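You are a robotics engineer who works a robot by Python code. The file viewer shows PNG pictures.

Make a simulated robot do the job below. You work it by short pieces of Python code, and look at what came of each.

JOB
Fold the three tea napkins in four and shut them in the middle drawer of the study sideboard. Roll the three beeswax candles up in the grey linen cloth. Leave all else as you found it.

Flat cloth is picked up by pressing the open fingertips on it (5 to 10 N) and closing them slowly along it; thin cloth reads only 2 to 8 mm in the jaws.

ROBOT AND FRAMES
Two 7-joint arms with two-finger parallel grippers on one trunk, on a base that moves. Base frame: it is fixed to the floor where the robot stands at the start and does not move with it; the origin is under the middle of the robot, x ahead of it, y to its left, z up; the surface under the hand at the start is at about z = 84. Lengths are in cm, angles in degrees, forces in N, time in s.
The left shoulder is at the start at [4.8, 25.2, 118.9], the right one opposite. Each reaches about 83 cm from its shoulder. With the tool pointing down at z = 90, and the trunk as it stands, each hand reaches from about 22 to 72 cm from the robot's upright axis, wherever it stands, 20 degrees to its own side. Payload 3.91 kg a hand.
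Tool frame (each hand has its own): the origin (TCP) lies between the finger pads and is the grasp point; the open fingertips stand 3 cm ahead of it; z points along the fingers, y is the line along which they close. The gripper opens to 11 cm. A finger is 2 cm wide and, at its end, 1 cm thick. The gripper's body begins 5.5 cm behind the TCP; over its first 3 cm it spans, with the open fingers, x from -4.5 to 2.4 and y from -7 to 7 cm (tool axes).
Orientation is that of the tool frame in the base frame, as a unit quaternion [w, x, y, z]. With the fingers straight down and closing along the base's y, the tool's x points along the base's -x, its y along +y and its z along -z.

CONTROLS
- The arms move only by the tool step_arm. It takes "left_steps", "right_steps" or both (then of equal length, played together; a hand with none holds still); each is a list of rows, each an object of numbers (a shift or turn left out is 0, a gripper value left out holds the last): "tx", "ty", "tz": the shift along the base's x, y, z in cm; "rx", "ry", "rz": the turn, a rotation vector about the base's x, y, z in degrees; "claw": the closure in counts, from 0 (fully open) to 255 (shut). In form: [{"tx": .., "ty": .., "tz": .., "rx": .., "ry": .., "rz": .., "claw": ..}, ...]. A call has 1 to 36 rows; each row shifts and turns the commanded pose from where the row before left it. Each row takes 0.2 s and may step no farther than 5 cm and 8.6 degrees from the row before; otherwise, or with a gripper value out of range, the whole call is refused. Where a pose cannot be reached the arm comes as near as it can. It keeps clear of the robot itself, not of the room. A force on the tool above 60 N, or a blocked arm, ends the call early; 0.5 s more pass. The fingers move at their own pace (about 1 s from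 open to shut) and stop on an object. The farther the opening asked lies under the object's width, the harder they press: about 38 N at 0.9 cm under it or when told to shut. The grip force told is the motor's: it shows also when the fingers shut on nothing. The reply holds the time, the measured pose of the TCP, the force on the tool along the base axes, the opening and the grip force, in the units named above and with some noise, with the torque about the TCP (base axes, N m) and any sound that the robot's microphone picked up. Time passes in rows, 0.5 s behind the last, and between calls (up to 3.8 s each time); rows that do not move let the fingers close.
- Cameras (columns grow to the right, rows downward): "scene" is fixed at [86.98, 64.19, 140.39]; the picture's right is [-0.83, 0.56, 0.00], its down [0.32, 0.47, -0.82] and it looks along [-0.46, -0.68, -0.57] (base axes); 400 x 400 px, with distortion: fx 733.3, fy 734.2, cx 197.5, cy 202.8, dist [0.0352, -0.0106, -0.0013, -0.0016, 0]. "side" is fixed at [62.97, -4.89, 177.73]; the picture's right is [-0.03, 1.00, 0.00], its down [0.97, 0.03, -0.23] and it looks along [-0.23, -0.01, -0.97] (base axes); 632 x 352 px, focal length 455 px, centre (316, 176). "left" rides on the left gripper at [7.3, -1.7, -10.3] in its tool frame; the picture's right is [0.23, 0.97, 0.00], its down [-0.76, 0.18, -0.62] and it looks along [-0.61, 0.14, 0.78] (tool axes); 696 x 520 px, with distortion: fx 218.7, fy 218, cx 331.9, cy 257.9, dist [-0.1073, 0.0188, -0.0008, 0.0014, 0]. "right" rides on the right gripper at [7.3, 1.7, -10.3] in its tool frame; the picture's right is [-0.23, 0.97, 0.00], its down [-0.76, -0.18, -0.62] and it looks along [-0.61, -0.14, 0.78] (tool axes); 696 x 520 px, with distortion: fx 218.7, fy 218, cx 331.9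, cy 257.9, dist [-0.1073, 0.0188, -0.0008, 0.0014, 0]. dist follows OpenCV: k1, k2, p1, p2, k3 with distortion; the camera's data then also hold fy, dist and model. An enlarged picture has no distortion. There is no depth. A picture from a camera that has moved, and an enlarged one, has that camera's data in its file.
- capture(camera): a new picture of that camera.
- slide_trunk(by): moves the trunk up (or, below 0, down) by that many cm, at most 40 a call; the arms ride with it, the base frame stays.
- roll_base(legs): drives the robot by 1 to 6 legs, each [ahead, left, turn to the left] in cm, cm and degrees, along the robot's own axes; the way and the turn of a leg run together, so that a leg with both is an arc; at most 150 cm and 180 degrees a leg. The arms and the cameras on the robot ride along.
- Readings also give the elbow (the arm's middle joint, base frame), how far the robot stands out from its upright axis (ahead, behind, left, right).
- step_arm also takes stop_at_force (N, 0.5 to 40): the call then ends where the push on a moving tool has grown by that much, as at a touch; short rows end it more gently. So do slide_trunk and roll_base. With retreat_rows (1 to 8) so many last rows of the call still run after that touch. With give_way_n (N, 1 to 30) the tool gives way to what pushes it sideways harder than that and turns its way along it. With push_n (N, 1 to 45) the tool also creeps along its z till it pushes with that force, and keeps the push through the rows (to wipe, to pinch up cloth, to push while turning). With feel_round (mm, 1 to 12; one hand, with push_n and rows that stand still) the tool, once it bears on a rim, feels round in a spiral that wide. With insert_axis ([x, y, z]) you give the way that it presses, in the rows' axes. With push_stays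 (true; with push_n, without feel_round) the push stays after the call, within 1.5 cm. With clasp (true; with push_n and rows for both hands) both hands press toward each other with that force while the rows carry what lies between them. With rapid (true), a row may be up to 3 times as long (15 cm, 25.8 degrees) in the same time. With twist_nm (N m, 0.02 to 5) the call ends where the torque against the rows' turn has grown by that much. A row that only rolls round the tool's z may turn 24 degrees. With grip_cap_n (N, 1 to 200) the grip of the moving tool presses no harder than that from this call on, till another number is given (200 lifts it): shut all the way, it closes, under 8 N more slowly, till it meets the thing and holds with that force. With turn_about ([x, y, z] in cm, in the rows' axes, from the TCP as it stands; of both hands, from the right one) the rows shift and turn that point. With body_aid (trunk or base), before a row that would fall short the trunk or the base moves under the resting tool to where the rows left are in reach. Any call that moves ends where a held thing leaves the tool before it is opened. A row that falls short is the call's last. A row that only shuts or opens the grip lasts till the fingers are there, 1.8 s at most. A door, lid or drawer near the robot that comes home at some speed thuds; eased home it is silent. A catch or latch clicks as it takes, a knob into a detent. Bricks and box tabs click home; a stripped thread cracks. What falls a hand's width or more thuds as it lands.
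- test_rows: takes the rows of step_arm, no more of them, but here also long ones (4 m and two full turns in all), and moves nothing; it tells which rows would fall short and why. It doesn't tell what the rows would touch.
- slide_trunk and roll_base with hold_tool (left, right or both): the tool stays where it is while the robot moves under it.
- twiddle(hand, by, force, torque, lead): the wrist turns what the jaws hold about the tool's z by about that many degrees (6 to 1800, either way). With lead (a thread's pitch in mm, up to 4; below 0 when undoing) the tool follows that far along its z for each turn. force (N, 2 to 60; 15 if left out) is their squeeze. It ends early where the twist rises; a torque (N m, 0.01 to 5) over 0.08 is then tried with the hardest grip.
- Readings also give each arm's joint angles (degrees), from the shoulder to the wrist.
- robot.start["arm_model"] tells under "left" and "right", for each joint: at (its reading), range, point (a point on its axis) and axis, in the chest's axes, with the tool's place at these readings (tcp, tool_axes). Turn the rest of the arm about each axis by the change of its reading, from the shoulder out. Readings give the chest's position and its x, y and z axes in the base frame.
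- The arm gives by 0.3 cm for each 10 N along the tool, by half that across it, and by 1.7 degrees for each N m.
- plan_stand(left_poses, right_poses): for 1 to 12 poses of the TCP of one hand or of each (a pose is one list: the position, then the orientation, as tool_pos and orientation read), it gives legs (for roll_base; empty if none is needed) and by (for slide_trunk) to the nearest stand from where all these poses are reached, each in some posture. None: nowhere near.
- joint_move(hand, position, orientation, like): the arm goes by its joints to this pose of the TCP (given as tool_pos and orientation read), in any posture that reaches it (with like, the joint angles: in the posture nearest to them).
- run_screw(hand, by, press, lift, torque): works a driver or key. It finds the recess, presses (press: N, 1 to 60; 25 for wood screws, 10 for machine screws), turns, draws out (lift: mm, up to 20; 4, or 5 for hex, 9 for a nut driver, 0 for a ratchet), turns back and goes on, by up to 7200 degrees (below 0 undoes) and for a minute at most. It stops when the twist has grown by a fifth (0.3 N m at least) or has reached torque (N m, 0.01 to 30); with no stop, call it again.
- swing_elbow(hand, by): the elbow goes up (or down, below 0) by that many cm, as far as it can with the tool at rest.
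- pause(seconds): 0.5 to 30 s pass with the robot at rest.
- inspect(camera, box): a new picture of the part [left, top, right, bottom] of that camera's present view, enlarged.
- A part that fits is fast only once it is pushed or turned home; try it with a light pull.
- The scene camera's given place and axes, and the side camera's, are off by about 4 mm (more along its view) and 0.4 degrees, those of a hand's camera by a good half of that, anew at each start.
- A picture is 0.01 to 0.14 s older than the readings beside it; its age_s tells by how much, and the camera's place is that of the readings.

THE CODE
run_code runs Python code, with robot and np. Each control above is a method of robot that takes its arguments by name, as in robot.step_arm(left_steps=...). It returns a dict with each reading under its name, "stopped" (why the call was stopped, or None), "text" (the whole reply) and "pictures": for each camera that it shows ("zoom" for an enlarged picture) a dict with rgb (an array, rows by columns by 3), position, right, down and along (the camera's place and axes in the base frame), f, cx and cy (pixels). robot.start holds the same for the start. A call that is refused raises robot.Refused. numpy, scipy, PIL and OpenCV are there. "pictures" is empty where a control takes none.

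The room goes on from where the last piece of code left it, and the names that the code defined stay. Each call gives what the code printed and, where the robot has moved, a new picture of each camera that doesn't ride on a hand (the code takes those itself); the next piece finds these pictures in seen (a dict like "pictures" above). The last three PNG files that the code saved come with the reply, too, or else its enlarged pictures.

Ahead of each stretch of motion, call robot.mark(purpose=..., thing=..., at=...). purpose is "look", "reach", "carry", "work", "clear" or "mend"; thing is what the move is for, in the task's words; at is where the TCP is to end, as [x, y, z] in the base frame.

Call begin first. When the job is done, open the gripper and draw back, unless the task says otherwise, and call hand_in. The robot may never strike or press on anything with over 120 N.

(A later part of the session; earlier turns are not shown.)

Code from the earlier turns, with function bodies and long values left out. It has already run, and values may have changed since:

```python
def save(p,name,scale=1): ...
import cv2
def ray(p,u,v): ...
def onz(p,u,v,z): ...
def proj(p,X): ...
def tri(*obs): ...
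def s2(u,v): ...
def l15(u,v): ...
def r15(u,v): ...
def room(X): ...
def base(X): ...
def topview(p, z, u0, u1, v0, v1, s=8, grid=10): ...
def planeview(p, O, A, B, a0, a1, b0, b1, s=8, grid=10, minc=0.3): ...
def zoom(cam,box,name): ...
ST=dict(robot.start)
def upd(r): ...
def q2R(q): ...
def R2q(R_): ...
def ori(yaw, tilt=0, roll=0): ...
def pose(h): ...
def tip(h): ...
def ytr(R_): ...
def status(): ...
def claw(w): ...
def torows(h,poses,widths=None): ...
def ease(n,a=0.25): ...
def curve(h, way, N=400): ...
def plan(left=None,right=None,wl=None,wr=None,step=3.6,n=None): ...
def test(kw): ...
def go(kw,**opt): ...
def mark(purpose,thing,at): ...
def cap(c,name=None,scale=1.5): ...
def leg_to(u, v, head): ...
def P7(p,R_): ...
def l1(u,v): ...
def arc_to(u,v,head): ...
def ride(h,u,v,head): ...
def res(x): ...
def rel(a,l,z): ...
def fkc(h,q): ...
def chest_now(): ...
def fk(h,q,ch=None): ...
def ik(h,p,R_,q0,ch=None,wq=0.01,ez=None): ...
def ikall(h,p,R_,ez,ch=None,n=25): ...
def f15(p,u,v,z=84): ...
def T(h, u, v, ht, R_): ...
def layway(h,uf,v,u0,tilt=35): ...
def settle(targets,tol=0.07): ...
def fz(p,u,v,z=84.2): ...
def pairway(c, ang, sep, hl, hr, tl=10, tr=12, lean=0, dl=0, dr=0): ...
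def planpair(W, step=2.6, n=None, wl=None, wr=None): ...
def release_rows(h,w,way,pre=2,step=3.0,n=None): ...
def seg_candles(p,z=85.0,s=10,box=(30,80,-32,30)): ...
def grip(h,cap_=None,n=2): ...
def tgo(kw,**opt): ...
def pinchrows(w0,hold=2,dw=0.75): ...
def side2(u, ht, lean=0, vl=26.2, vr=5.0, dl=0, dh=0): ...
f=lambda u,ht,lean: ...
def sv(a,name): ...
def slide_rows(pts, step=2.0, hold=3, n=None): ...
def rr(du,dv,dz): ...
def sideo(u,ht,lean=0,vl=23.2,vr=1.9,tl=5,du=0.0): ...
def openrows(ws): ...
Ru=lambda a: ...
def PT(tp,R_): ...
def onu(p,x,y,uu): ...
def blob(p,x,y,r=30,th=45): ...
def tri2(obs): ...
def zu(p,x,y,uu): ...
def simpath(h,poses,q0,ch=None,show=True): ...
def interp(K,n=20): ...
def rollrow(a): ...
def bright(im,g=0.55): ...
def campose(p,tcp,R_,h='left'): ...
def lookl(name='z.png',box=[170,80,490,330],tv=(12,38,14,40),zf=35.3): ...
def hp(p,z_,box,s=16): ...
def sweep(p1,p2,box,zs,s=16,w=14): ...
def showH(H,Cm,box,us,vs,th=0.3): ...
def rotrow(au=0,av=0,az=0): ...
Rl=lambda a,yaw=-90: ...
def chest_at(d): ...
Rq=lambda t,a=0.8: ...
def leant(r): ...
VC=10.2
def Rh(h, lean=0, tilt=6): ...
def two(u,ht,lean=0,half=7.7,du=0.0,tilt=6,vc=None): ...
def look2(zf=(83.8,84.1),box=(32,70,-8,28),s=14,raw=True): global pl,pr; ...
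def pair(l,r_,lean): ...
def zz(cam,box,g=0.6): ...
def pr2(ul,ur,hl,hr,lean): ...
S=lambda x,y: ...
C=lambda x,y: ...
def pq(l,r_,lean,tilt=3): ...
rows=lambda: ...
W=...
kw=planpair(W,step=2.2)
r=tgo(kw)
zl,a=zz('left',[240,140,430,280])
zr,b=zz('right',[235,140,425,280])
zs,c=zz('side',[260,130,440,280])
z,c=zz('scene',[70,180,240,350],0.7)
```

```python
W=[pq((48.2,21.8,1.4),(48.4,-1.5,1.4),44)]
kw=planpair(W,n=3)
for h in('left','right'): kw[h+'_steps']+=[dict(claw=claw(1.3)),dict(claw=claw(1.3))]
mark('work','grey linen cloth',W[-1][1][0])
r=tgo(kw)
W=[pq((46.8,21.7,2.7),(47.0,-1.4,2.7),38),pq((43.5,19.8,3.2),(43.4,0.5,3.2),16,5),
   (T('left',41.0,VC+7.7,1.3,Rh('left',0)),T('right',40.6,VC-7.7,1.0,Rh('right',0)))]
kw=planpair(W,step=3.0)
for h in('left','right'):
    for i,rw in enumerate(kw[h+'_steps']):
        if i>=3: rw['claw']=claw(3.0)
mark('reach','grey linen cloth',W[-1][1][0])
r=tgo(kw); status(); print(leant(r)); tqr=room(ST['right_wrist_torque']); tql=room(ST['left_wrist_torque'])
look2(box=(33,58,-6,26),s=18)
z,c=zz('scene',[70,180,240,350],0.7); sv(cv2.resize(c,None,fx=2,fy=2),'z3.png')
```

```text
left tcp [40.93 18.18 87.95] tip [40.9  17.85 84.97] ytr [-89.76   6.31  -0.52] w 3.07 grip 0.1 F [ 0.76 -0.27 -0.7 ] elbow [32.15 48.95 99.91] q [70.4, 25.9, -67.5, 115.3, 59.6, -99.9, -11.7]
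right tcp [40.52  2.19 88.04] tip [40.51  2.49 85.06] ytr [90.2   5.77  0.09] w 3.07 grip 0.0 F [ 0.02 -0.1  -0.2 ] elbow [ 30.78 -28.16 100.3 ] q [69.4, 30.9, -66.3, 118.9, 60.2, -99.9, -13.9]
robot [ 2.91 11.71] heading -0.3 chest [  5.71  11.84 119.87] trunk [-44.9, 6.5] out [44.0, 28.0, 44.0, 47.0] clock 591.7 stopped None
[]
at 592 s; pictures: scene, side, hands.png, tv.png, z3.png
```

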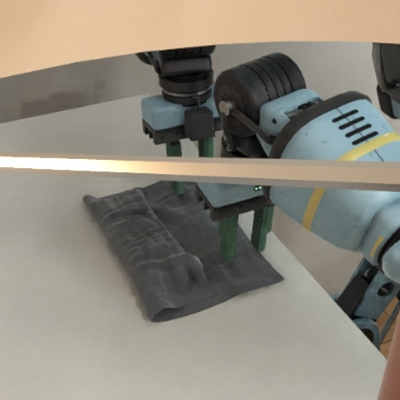

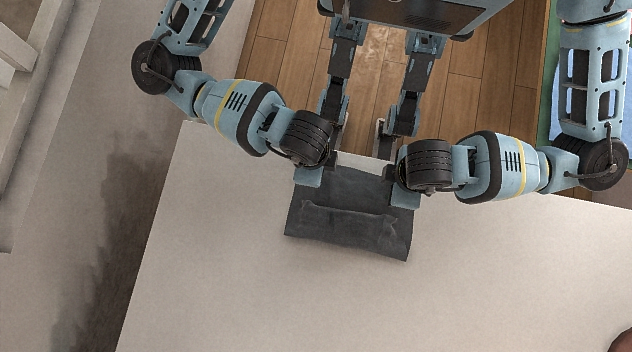

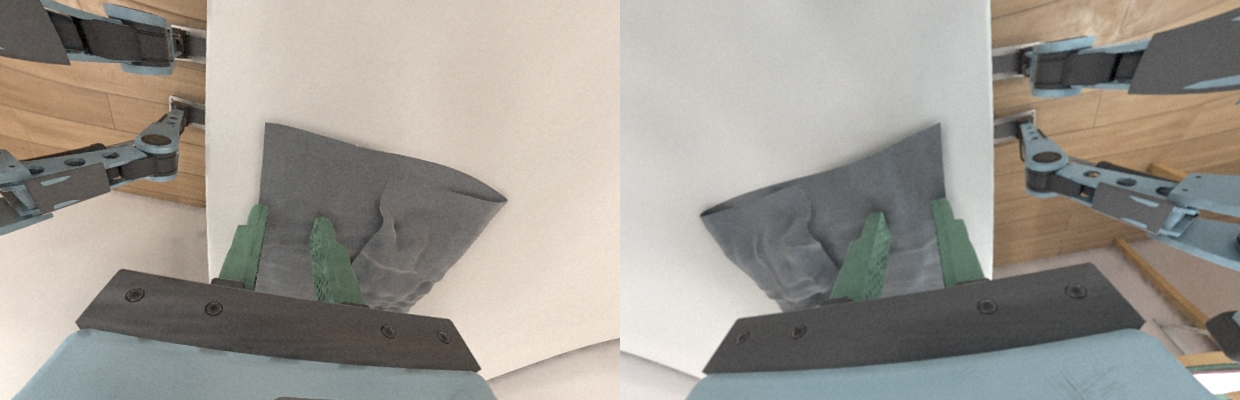

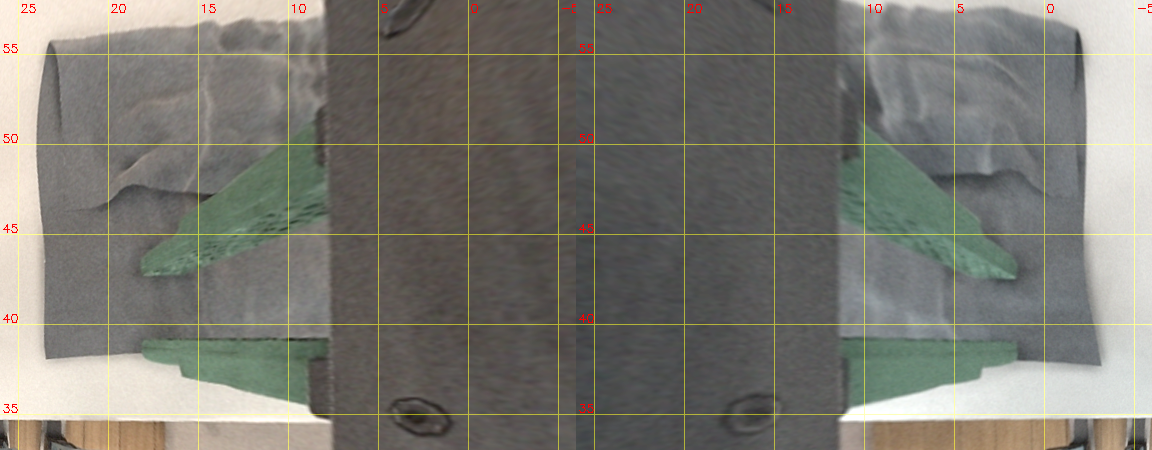

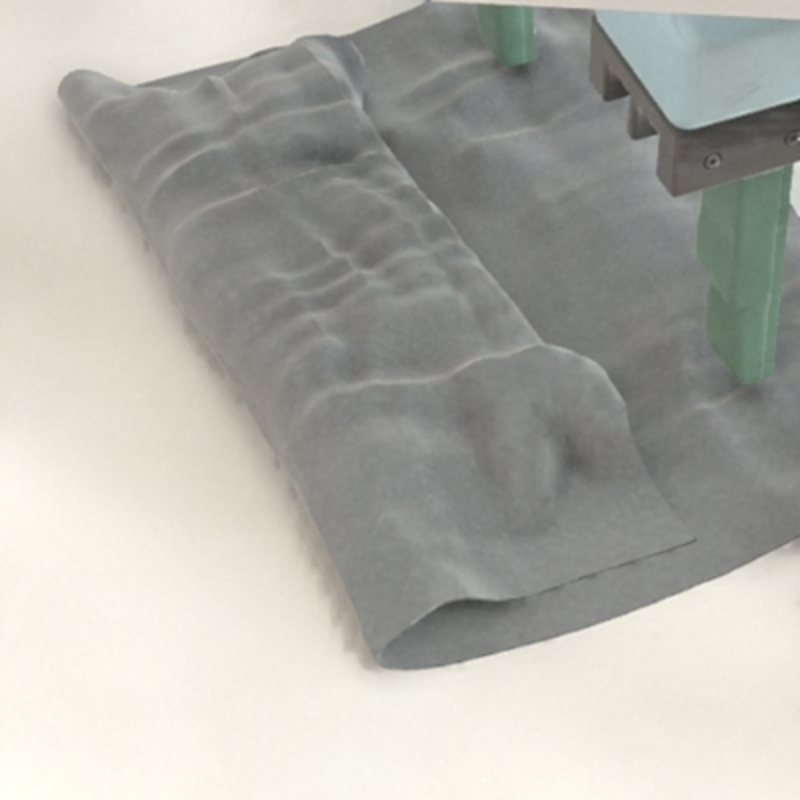

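```python
zs_,c=zz('side',[270,185,425,270],0.7); sv(cv2.resize(c,None,fx=2,fy=2,interpolation=cv2.INTER_CUBIC),'z1.png')
zc_,c=zz('scene',[70,175,225,330],0.7); sv(cv2.resize(c,None,fx=2.4,fy=2.4,interpolation=cv2.INTER_CUBIC),'z2.png')
zl_,a=zz('left',[370,160,550,310]); zr_,b=zz('right',[110,160,290,310]); sv(np.hstack([a,b]),'z3.png')
```

```text
at 592 s; pictures: z1.png, z2.png, z3.png
```

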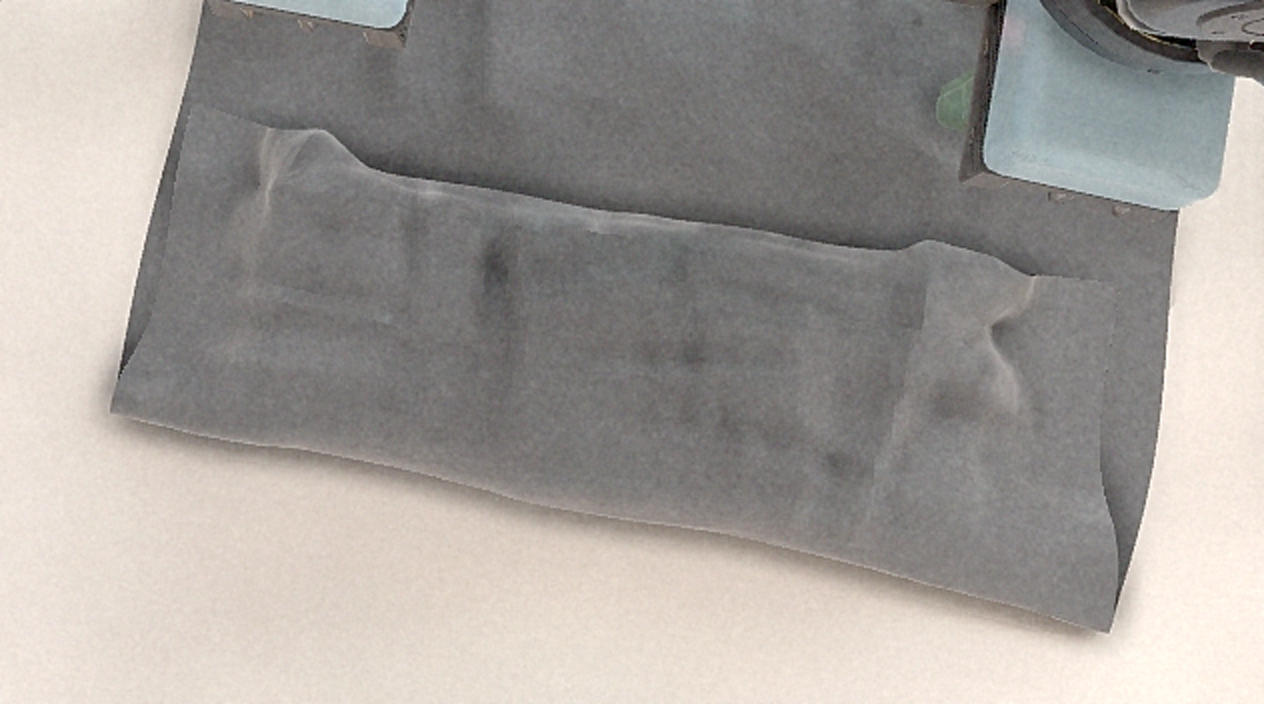

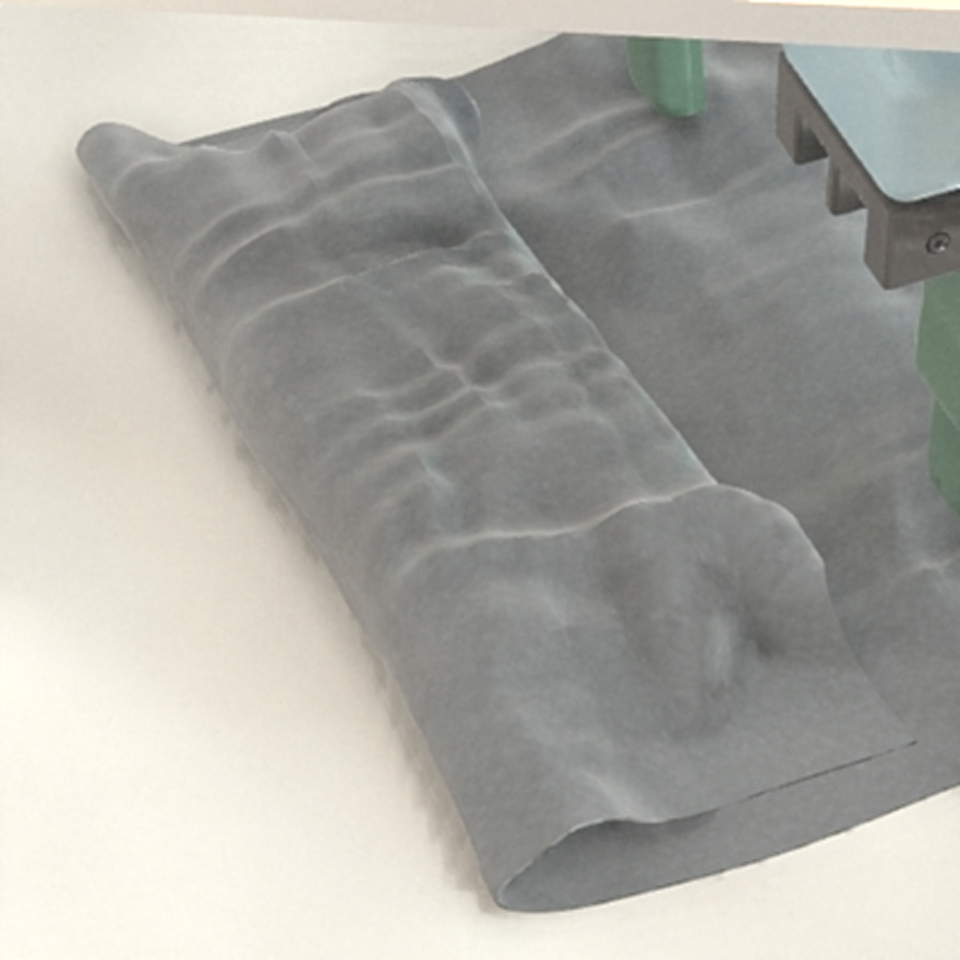

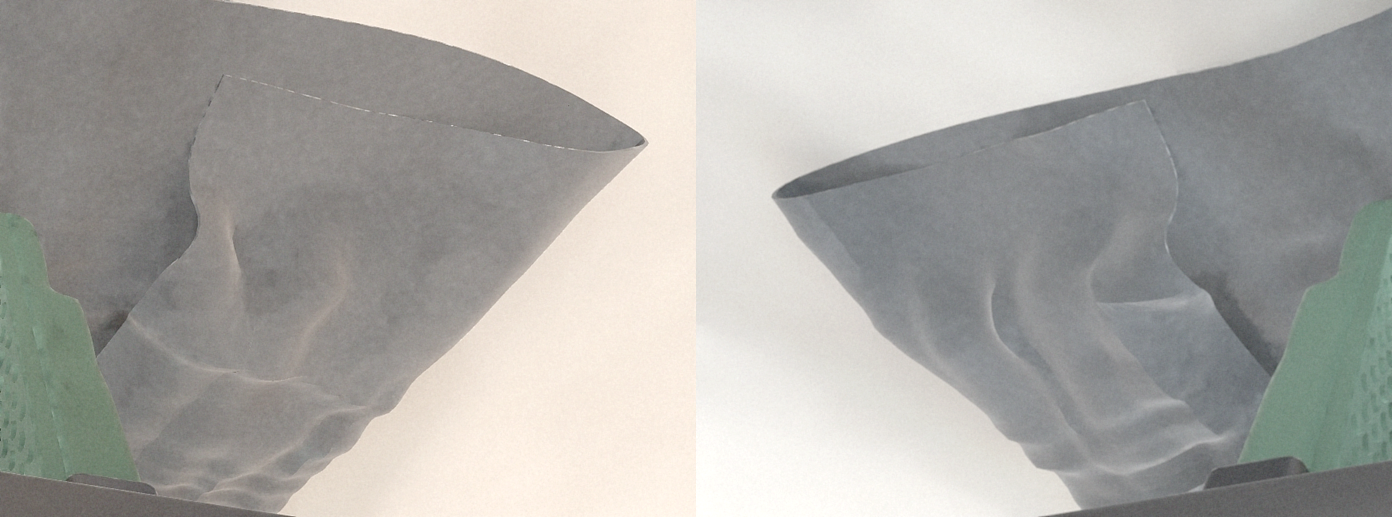

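```python
S=lambda x,y:(zs_,x/2,y/2); C=lambda x,y:(zc_,x/2.4,y/2.4)
def curve_tri(pA,ptsA,pB,ptsB):
    # match two image curves of the same edge by the nearest pair of rays
    B=np.array(ptsB,float); t=np.linspace(0,len(B)-1,200); Bi=np.stack([np.interp(t,np.arange(len(B)),B[:,k]) for k in(0,1)],1)
    for a in ptsA:
        res=[tri2([(pA,*a),(pB,*b)]) for b in Bi]; k=int(np.argmin([sum(r_[1]) for r_ in res])); print(np.round(res[k][0],2),round(sum(res[k][1]),2))
print('left'); curve_tri(zl_,[(225,75),(192,150),(198,215),(182,257),(155,285),(128,317),(100,352)],zs_,np.array([(1112,283),(1035,275),(990,254),(930,240),(900,250),(830,243),(750,230),(600,210)])/2)
print('right'); curve_tri(zr_,[(1144-696,100),(1178-696,190),(1166-696,235),(1172-696,258),(1208-696,293),(1240-696,335),(1268-696,372)],zs_,np.array([(192,108),(275,128),(320,129),(345,150),(370,167),(450,181),(600,210)])/2)
```

```text
left
[46.55 22.13 83.26] 0.21
[46.67 20.61 83.56] 0.01
[46.93 19.75 84.81] 0.02
[46.84 18.96 85.34] 0.01
[46.71 18.   85.25] 0.0
[46.97 16.36 84.56] 0.01
[47.08 14.58 84.13] 0.01
right
[46.93 -1.91 84.08] 0.03
[47.09 -0.04 84.57] 0.01
[47.28  0.4  85.62] 0.0
[47.26  0.79 85.94] 0.0
[47.46  2.3  85.31] 0.0
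[47.63  4.03 84.97] 0.0
[47.59  5.55 84.93] 0.01
at 592 s; pictures: none, as the robot has not moved
```

```python
W=[pq((43.2,18.3,2.3),(43.3,1.8,2.2),24,5),pq((45.9,18.7,1.9),(46.3,1.3,1.9),46,3),pq((47.2,18.75,1.75),(47.6,1.25,1.75),47,3),pq((48.2,18.75,1.75),(48.55,1.25,1.75),47,3)]
oR=simpath('right',interp([pose('right')]+[w[1] for w in W],4),ST['right_joint angles'])
kw=planpair(W,step=2.2,wl=2.4,wr=2.4); print(len(kw['left_steps']))
mark('mend','grey linen cloth',W[-1][1][0])
r=tgo(kw); status(); print(leant(r))
zl,a=zz('left',[240,140,430,280]); zr,b=zz('right',[235,140,425,280]); sv(np.hstack([a,b]),'z.png')
z,c=zz('scene',[70,170,250,350],0.7); sv(cv2.resize(c,None,fx=2,fy=2),'z3.png')
```

```text
[ 70.  35. -74. 130.  35. -96.  -9.] 0.0 [ 29.8 -30.2 100.8]
[ 70.  36. -86. 129.   4. -90.  -3.] 0.0 [ 29.2 -30.7 100.5]
[ 72.  36. -87. 127.   6. -88.  -2.] 0.0 [ 29.8 -30.6 101.3]
14
left tcp [46.12 18.96 87.48] tip [48.31 18.8  85.44] ytr [-92.18   2.04  47.08] w 2.48 grip 0.1 F [-0.19 -0.64  0.2 ] elbow [31.   50.78 99.6 ] q [70.4, 29.5, -86.8, 124.2, 4.3, -92.1, -2.3]
right tcp [46.36  1.12 87.82] tip [48.56  1.27 85.78] ytr [ 92.13   1.94 -47.07] w 2.44 grip 0.1 F [-0.43  0.13  1.1 ] elbow [ 28.64 -30.47  99.61] q [67.3, 35.6, -82.5, 127.3, 4.2, -88.9, -6.1]
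robot [ 2.91 11.71] heading -0.3 chest [  5.69  11.83 119.87] trunk [-44.9, 6.5] out [48.0, 28.0, 45.0, 49.0] clock 594.8 stopped None
[]
at 595 s; pictures: scene, side, z.png, z3.png
```

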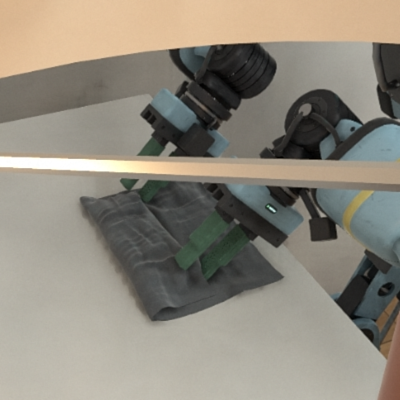

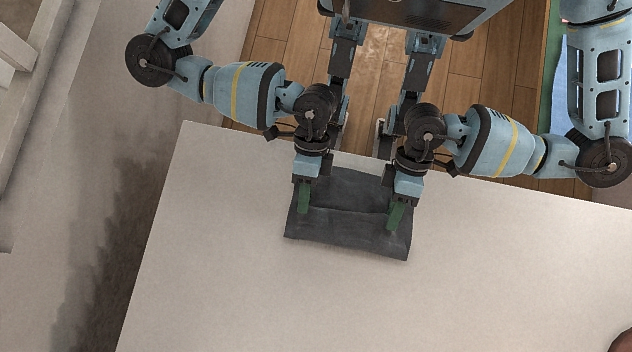

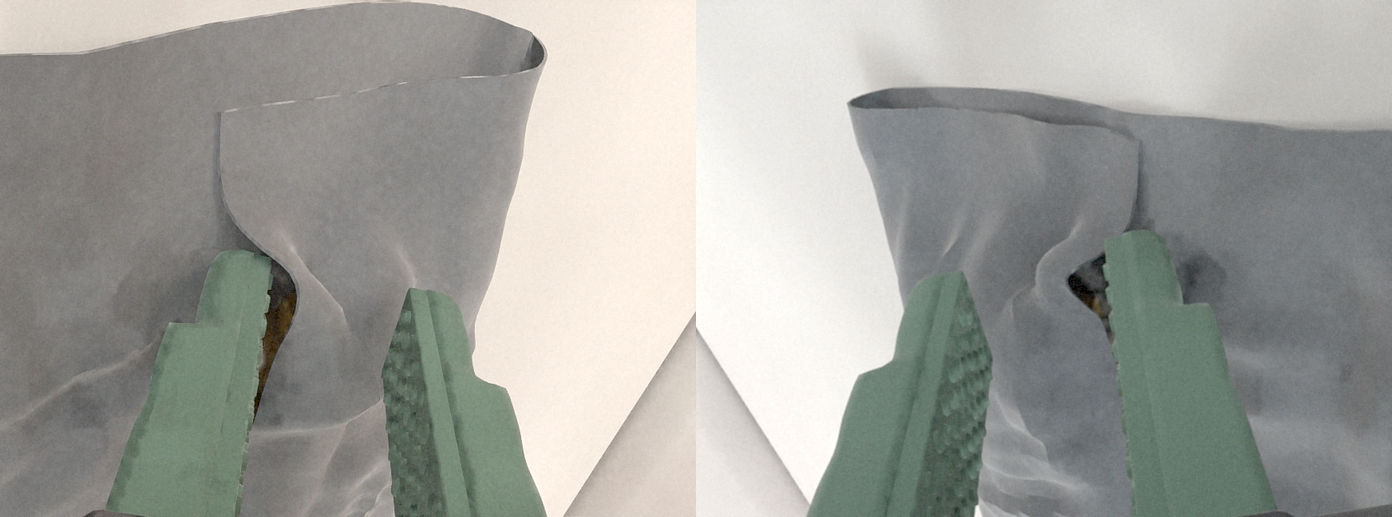

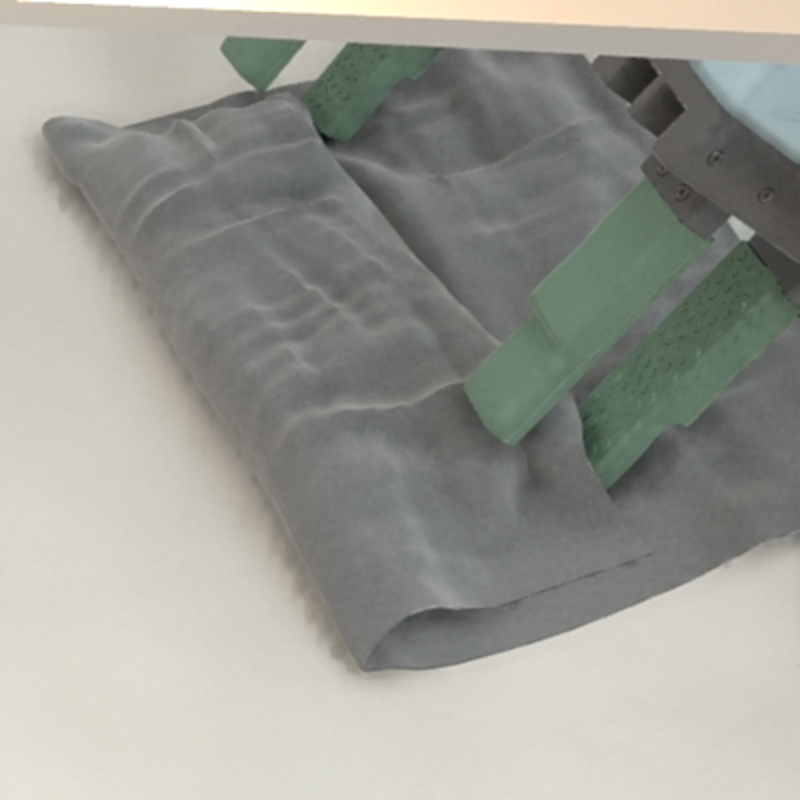

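```python
def curve_tri(pA,ptsA,pB,ptsB,h=None):
    B=np.array(ptsB,float); t=np.linspace(0,len(B)-1,150); Bi=np.stack([np.interp(t,np.arange(len(B)),B[:,k]) for k in(0,1)],1)
    for a in ptsA:
        res=[tri2([(pA,*a),(pB,*b)]) for b in Bi]; k=int(np.argmin([sum(r_[1]) for r_ in res])); X=res[k][0]
        o=''
        if h: p,R_=pose(h); o=np.round(R_.inv().apply(X-tip(h)),2)
        print(np.round(X,2),round(sum(res[k][1]),2),o)
curve_tri(zl,[(221,112),(222,190),(255,243),(285,270),(298,300),(288,345),(258,410)],z,np.array([(650,553),(607,492),(585,455),(578,405),(555,385),(500,342),(440,285)])/2,'left')
zs_,c=zz('side',[270,185,425,270],0.7); sv(cv2.resize(c,None,fx=2,fy=2,interpolation=cv2.INTER_CUBIC),'z1.png')
sv(bright(topview(zs_,84.1,40,60,-6,26,s=26,grid=2),0.75),'tv2.png')
```

```text
[46.61 22.03 83.37] 0.15 [ 3.23 -2.68 -0.  ]
[46.69 20.75 83.51] 0.04 [ 1.95 -2.52  0.02]
[47.02 19.99 84.2 ] 0.02 [ 1.18 -1.79 -0.17]
[47.26 19.73 84.82] 0.02 [ 0.9  -1.17 -0.4 ]
[47.3  19.31 85.25] 0.0 [ 0.47 -0.82 -0.64]
[47.04 18.49 85.48] 0.02 [-0.36 -0.84 -0.94]
[46.96 16.64 85.16] 0.02 [-2.2  -1.13 -0.68]
at 595 s; pictures: z1.png, tv2.png
```

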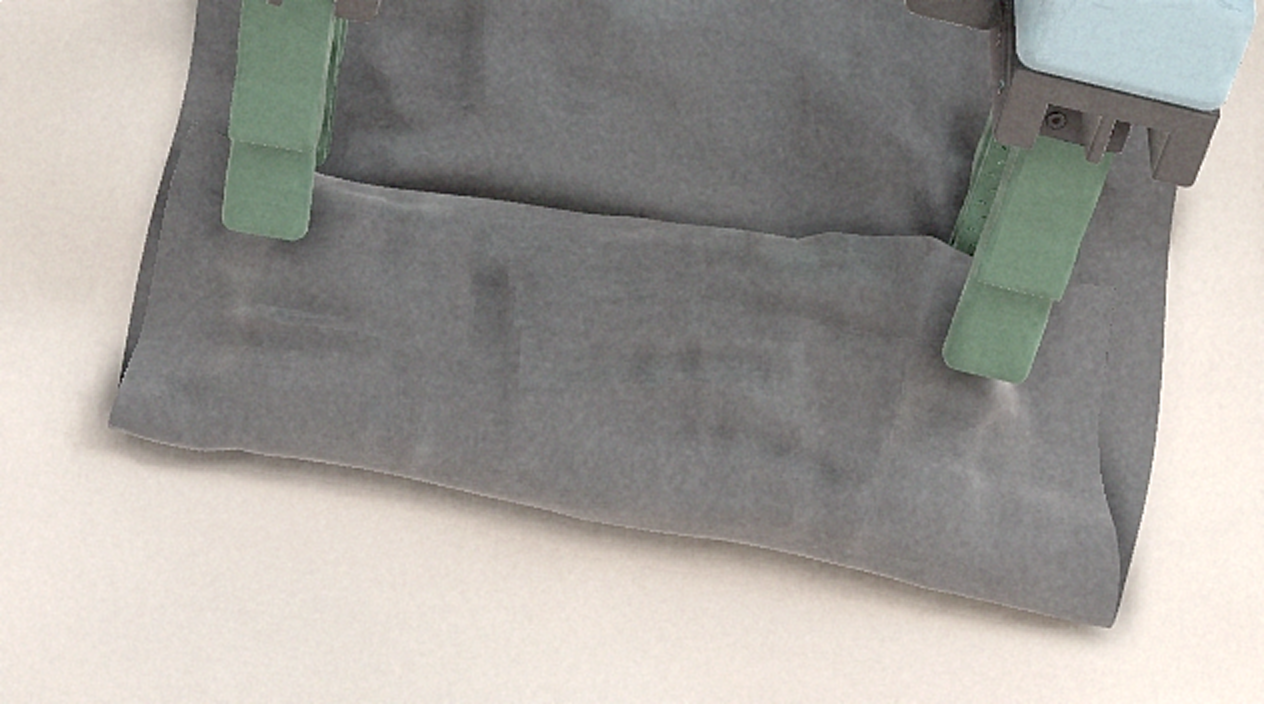

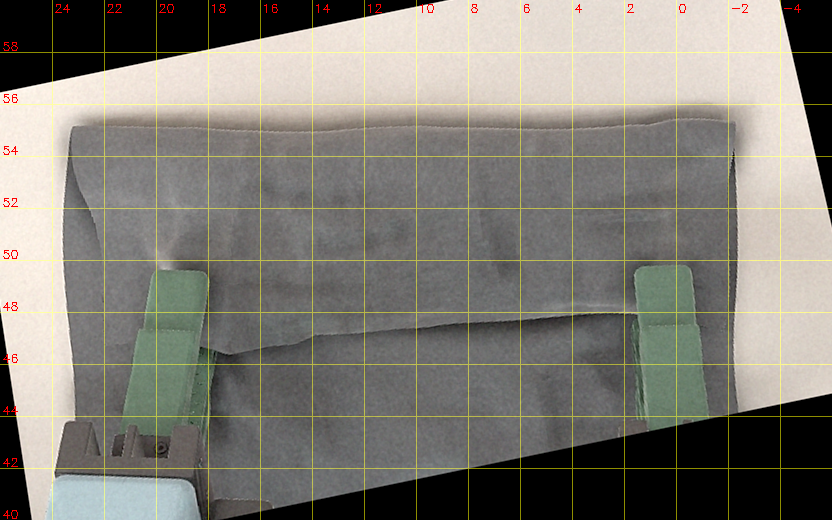

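```python
L=[rr(0.1,0,0.1),dict(tx=0.),dict(claw=claw(1.4)),dict(claw=255),dict(claw=255)]
Rr=[rr(0.3,0,0.15),rr(0.2,0,0),dict(claw=claw(1.4)),dict(claw=255),dict(claw=255)]
r=upd(robot.step_arm(left_steps=L,right_steps=Rr)); status()
zl,a=zz('left',[240,140,430,280]); zr,b=zz('right',[235,140,425,280]); sv(np.hstack([a,b]),'z.png')
```

```text
left tcp [46.16 18.92 87.62] tip [48.35 18.76 85.58] ytr [-92.18   2.04  47.08] w 0.18 grip 37.6 F [-0.34 -0.37  0.1 ] elbow [31.03 50.69 99.59] q [70.5, 29.5, -86.7, 124.3, 4.4, -92.1, -2.4]
right tcp [46.9   1.13 87.96] tip [49.09  1.28 85.92] ytr [ 92.09   1.87 -47.  ] w 0.0 grip 29.4 F [-0.3  -0.05  0.  ] elbow [ 28.83 -30.33  99.81] q [67.7, 35.5, -82.1, 126.6, 4.9, -88.5, -6.5]
robot [ 2.92 11.7 ] heading -0.3 chest [  5.71  11.84 119.86] trunk [-44.9, 6.5] out [47.0, 28.0, 45.0, 49.0] clock 596.7 stopped None
at 597 s; pictures: scene, side, z.png
```

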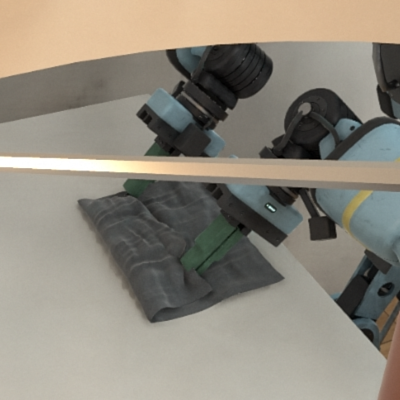

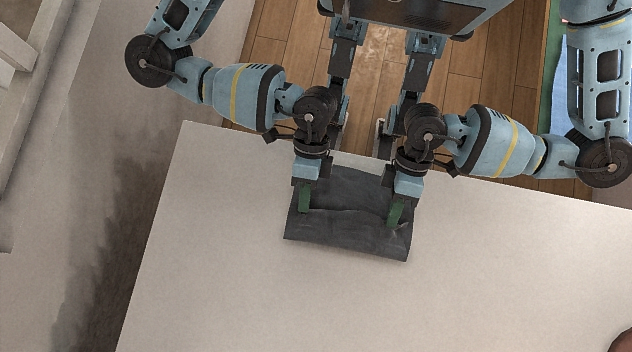

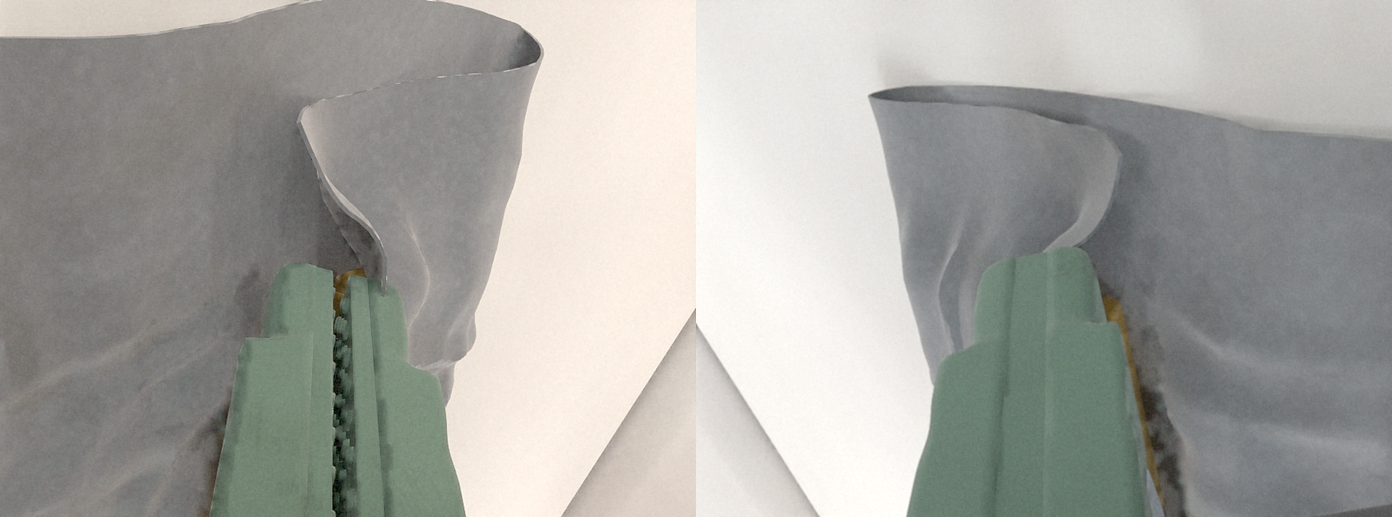

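```python
W=[(T('left',48.8,18.5,3.8,Rh('left',46,3)),T('right',48.7,1.6,2.4,Rh('right',46,3))),
   (T('left',50.6,17.8,6.4,Rh('left',40,3)),T('right',48.6,3.0,2.9,Rh('right',46,3)))]
kw=planpair(W,n=6,wr=2.6)
r=tgo(kw); status(); print(leant(r))
zl,a=zz('left',[200,100,470,300]); zr,b=zz('right',[235,130,445,290]); sv(np.hstack([a[:517],b[:517]]),'z.png')
z,c=zz('scene',[70,150,250,330],0.7); sv(cv2.resize(c,None,fx=2,fy=2),'z3.png')
zs_,c=zz('side',[270,185,425,270],0.7); sv(bright(topview(zs_,84.1,40,60,-6,26,s=26,grid=2),0.75),'tv2.png')
```

```text
left tcp [48.66 18.02 92.34] tip [50.6  17.88 90.05] ytr [-91.71   2.1   40.31] w 0.18 grip 38.0 F [-0.26 -0.25  0.1 ] elbow [ 33.73  49.33 102.29] q [76.8, 26.9, -79.0, 122.5, 21.0, -95.7, -7.2]
right tcp [46.46  2.8  89.05] tip [48.63  2.96 86.98] ytr [ 91.98   2.21 -46.28] w 2.59 grip 0.1 F [-0.31  0.05 -0.1 ] elbow [ 29.66 -28.79  99.51] q [68.3, 32.4, -81.3, 127.0, 6.4, -91.9, -6.7]
robot [ 2.92 11.7 ] heading -0.3 chest [  5.72  11.83 119.88] trunk [-44.9, 6.5] out [49.0, 28.0, 44.0, 47.0] clock 598.3 stopped None
[]
at 598 s; pictures: scene, side, z.png, z3.png, tv2.png
```

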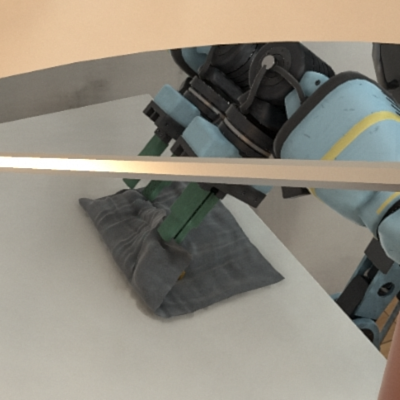

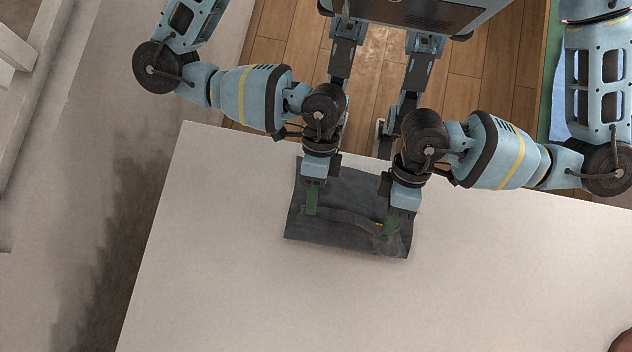

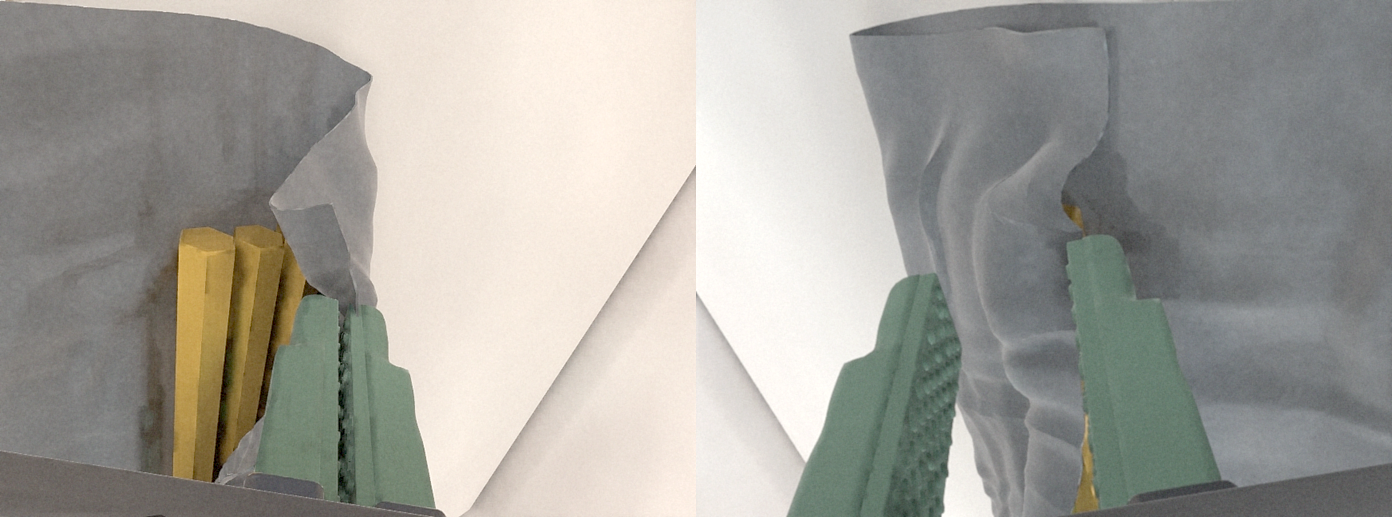

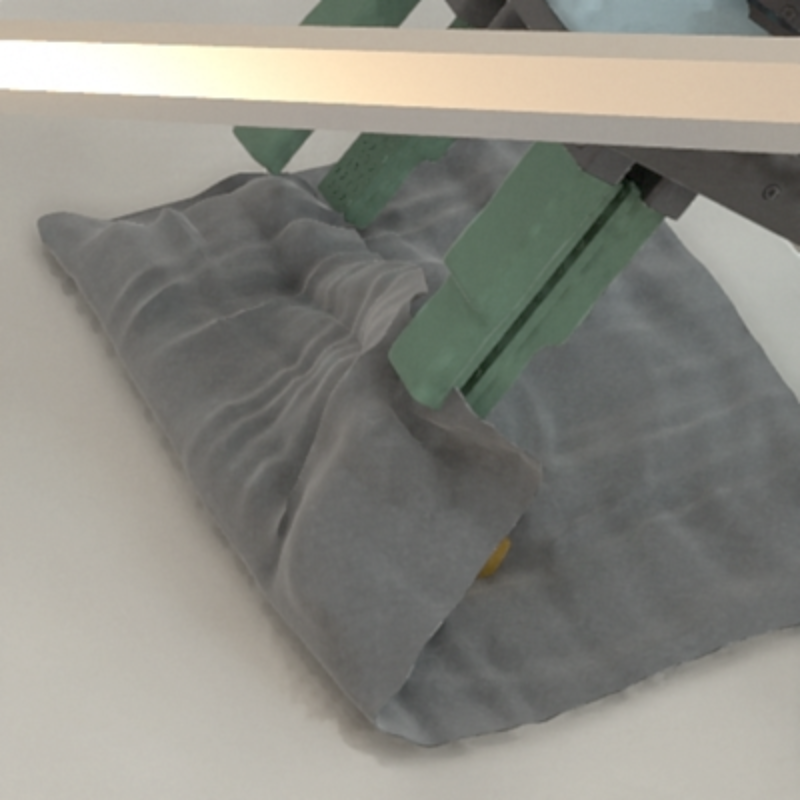

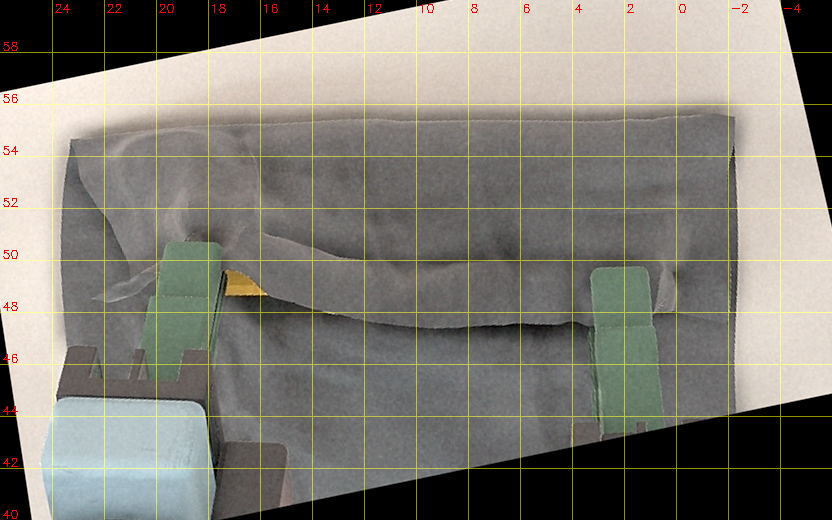

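```python
pts=[(48.4,-1.9),(48.0,0.8),(47.6,3.3),(47.55,4.2),(47.55,6),(47.4,8),(47.45,10),(47.8,12),(48.2,14),(48.7,15.8)]
spx=proj(zs_,base([[u,v,84.1] for u,v in pts]))
curve_tri(zr,[(1105-696,28),(1105-696,130),(1075-696,170),(1062-696,197),(1078-696,230),(1086-696,422),(1081-696,470),(1074-696,510)],zs_,spx,'right')
```

```text
[48.24 -1.78 83.31] 0.06 [4.86 2.9  2.01]
[48.08  0.04 83.89] 0.01 [3.02 2.59 1.58]
[48.18  0.45 84.89] 0.05 [2.57 1.81 0.99]
[48.2   0.82 85.38] 0.07 [2.19 1.44 0.68]
[48.05  1.68 85.23] 0.01 [1.33 1.65 0.73]
[47.88  6.46 86.39] 0.04 [-3.5   0.96  0.05]
[47.88  7.85 86.91] 0.02 [-4.91  0.58 -0.24]
[47.97  9.02 87.43] 0.03 [-6.09  0.15 -0.48]
at 598 s; pictures: none, as the robot has not moved
```

```python
W=[(T('left',51.6,17.7,7.2,Rh('left',37,4)),T('right',48.0,3.9,2.9,Rh('right',46,5))),
   (T('left',53.0,17.5,7.9,Rh('left',33,5)),T('right',49.2,5.0,3.0,Rh('right',46,7)))]
kw=planpair(W,n=5)
r=tgo(kw); status(); print(leant(r))
zr,b=zz('right',[235,130,445,330]); sv(b,'z.png')
z,c=zz('scene',[70,150,250,330],0.7); sv(cv2.resize(c,None,fx=2,fy=2),'z3.png')
zs_,c=zz('side',[270,185,425,270],0.7); sv(bright(topview(zs_,84.1,40,60,-6,26,s=26,grid=2),0.75),'tv2.png')
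```

```text
left tcp [51.39 17.74 94.16] tip [53.01 17.47 91.65] ytr [-93.21   4.14  32.99] w 0.18 grip 38.1 F [-0.06 -0.21 -0.1 ] elbow [ 34.86  49.13 103.99] q [79.8, 26.3, -72.8, 116.4, 34.2, -92.7, -13.5]
right tcp [47.06  4.67 89.08] tip [49.2   5.04 87.01] ytr [ 95.13   5.01 -46.24] w 2.59 grip 0.1 F [-0.31  0.05 -0.1 ] elbow [ 29.97 -28.23  99.39] q [68.4, 31.3, -80.6, 125.3, 7.6, -87.4, -7.6]
robot [ 2.92 11.7 ] heading -0.3 chest [  5.71  11.85 119.88] trunk [-44.9, 6.5] out [51.0, 28.0, 44.0, 46.0] clock 599.7 stopped None
[]
at 600 s; pictures: scene, side, z.png, z3.png, tv2.png
```

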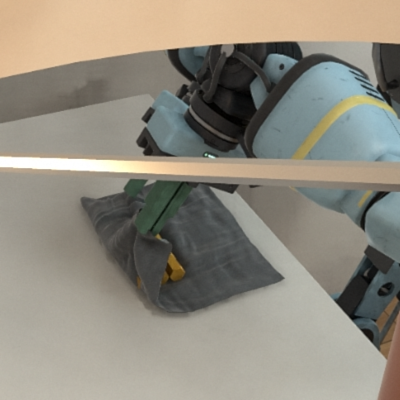

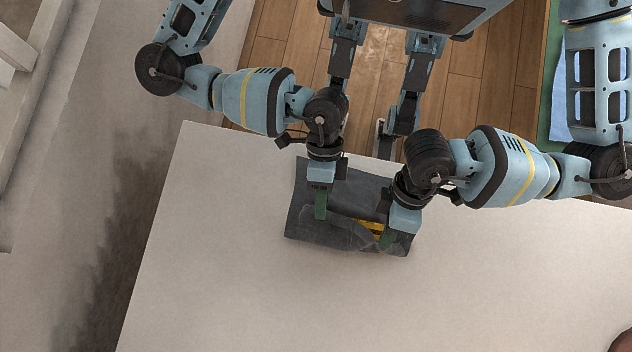

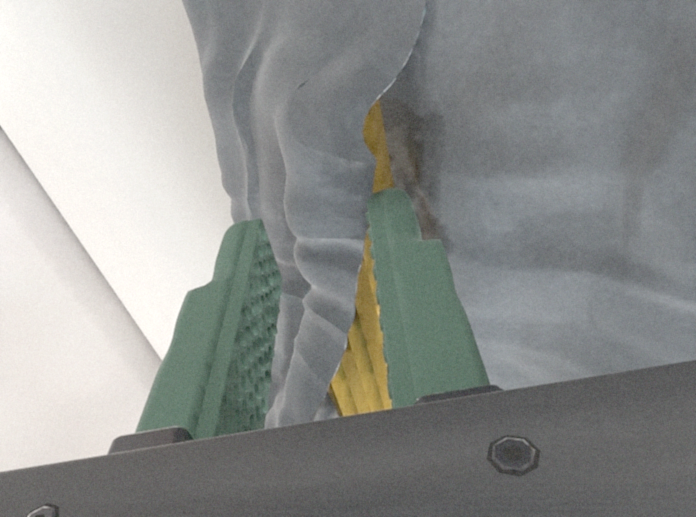

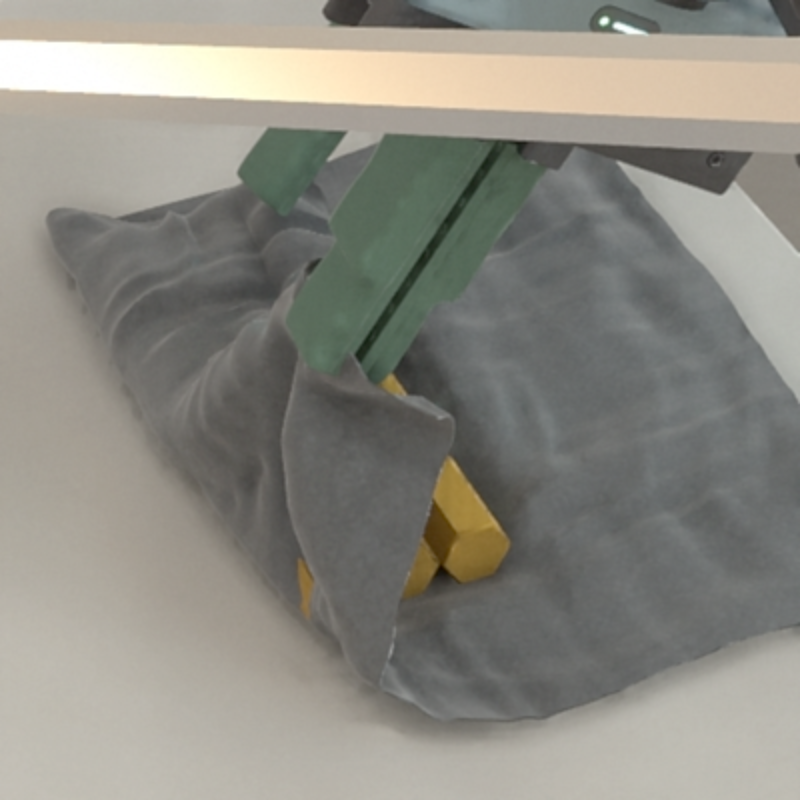

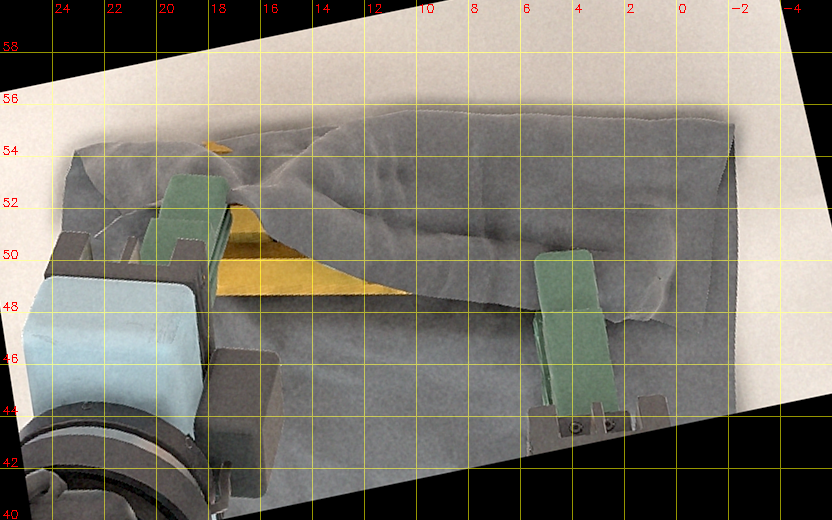

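```python
L=[rr(0,-0.1,-0.4),rr(0,-0.1,-0.4),rr(0,0,-0.2),dict(tx=0.),dict(tx=0.),dict(tx=0.)]
Rr=[rr(0.4,0,0.1),rr(0.4,0,0.1),rr(0.2,0,0.1),dict(claw=claw(1.4)),dict(claw=255),dict(claw=255)]
r=upd(robot.step_arm(left_steps=L,right_steps=Rr)); status()
zr,b=zz('right',[235,130,445,330]); sv(b,'z.png')
z,c=zz('scene',[70,150,250,330],0.7); sv(cv2.resize(c,None,fx=2,fy=2),'z3.png')
```

```text
left tcp [51.37 17.52 93.09] tip [52.99 17.25 90.58] ytr [-93.3    4.12  33.01] w 0.18 grip 38.1 F [ 0.18  0.13 -0.2 ] elbow [ 34.63  48.89 103.5 ] q [78.9, 26.0, -73.7, 115.7, 32.9, -91.8, -13.3]
right tcp [48.09  4.63 89.42] tip [50.23  5.   87.35] ytr [ 95.01   4.97 -46.19] w 0.07 grip 38.1 F [-0.23  0.16 -0.3 ] elbow [ 30.26 -28.16  99.7 ] q [69.2, 31.2, -79.7, 124.1, 8.8, -86.5, -8.4]
robot [ 2.92 11.7 ] heading -0.3 chest [  5.71  11.84 119.88] trunk [-44.9, 6.5] out [51.0, 28.0, 44.0, 46.0] clock 601.8 stopped None
at 602 s; pictures: scene, side, z.png, z3.png
```

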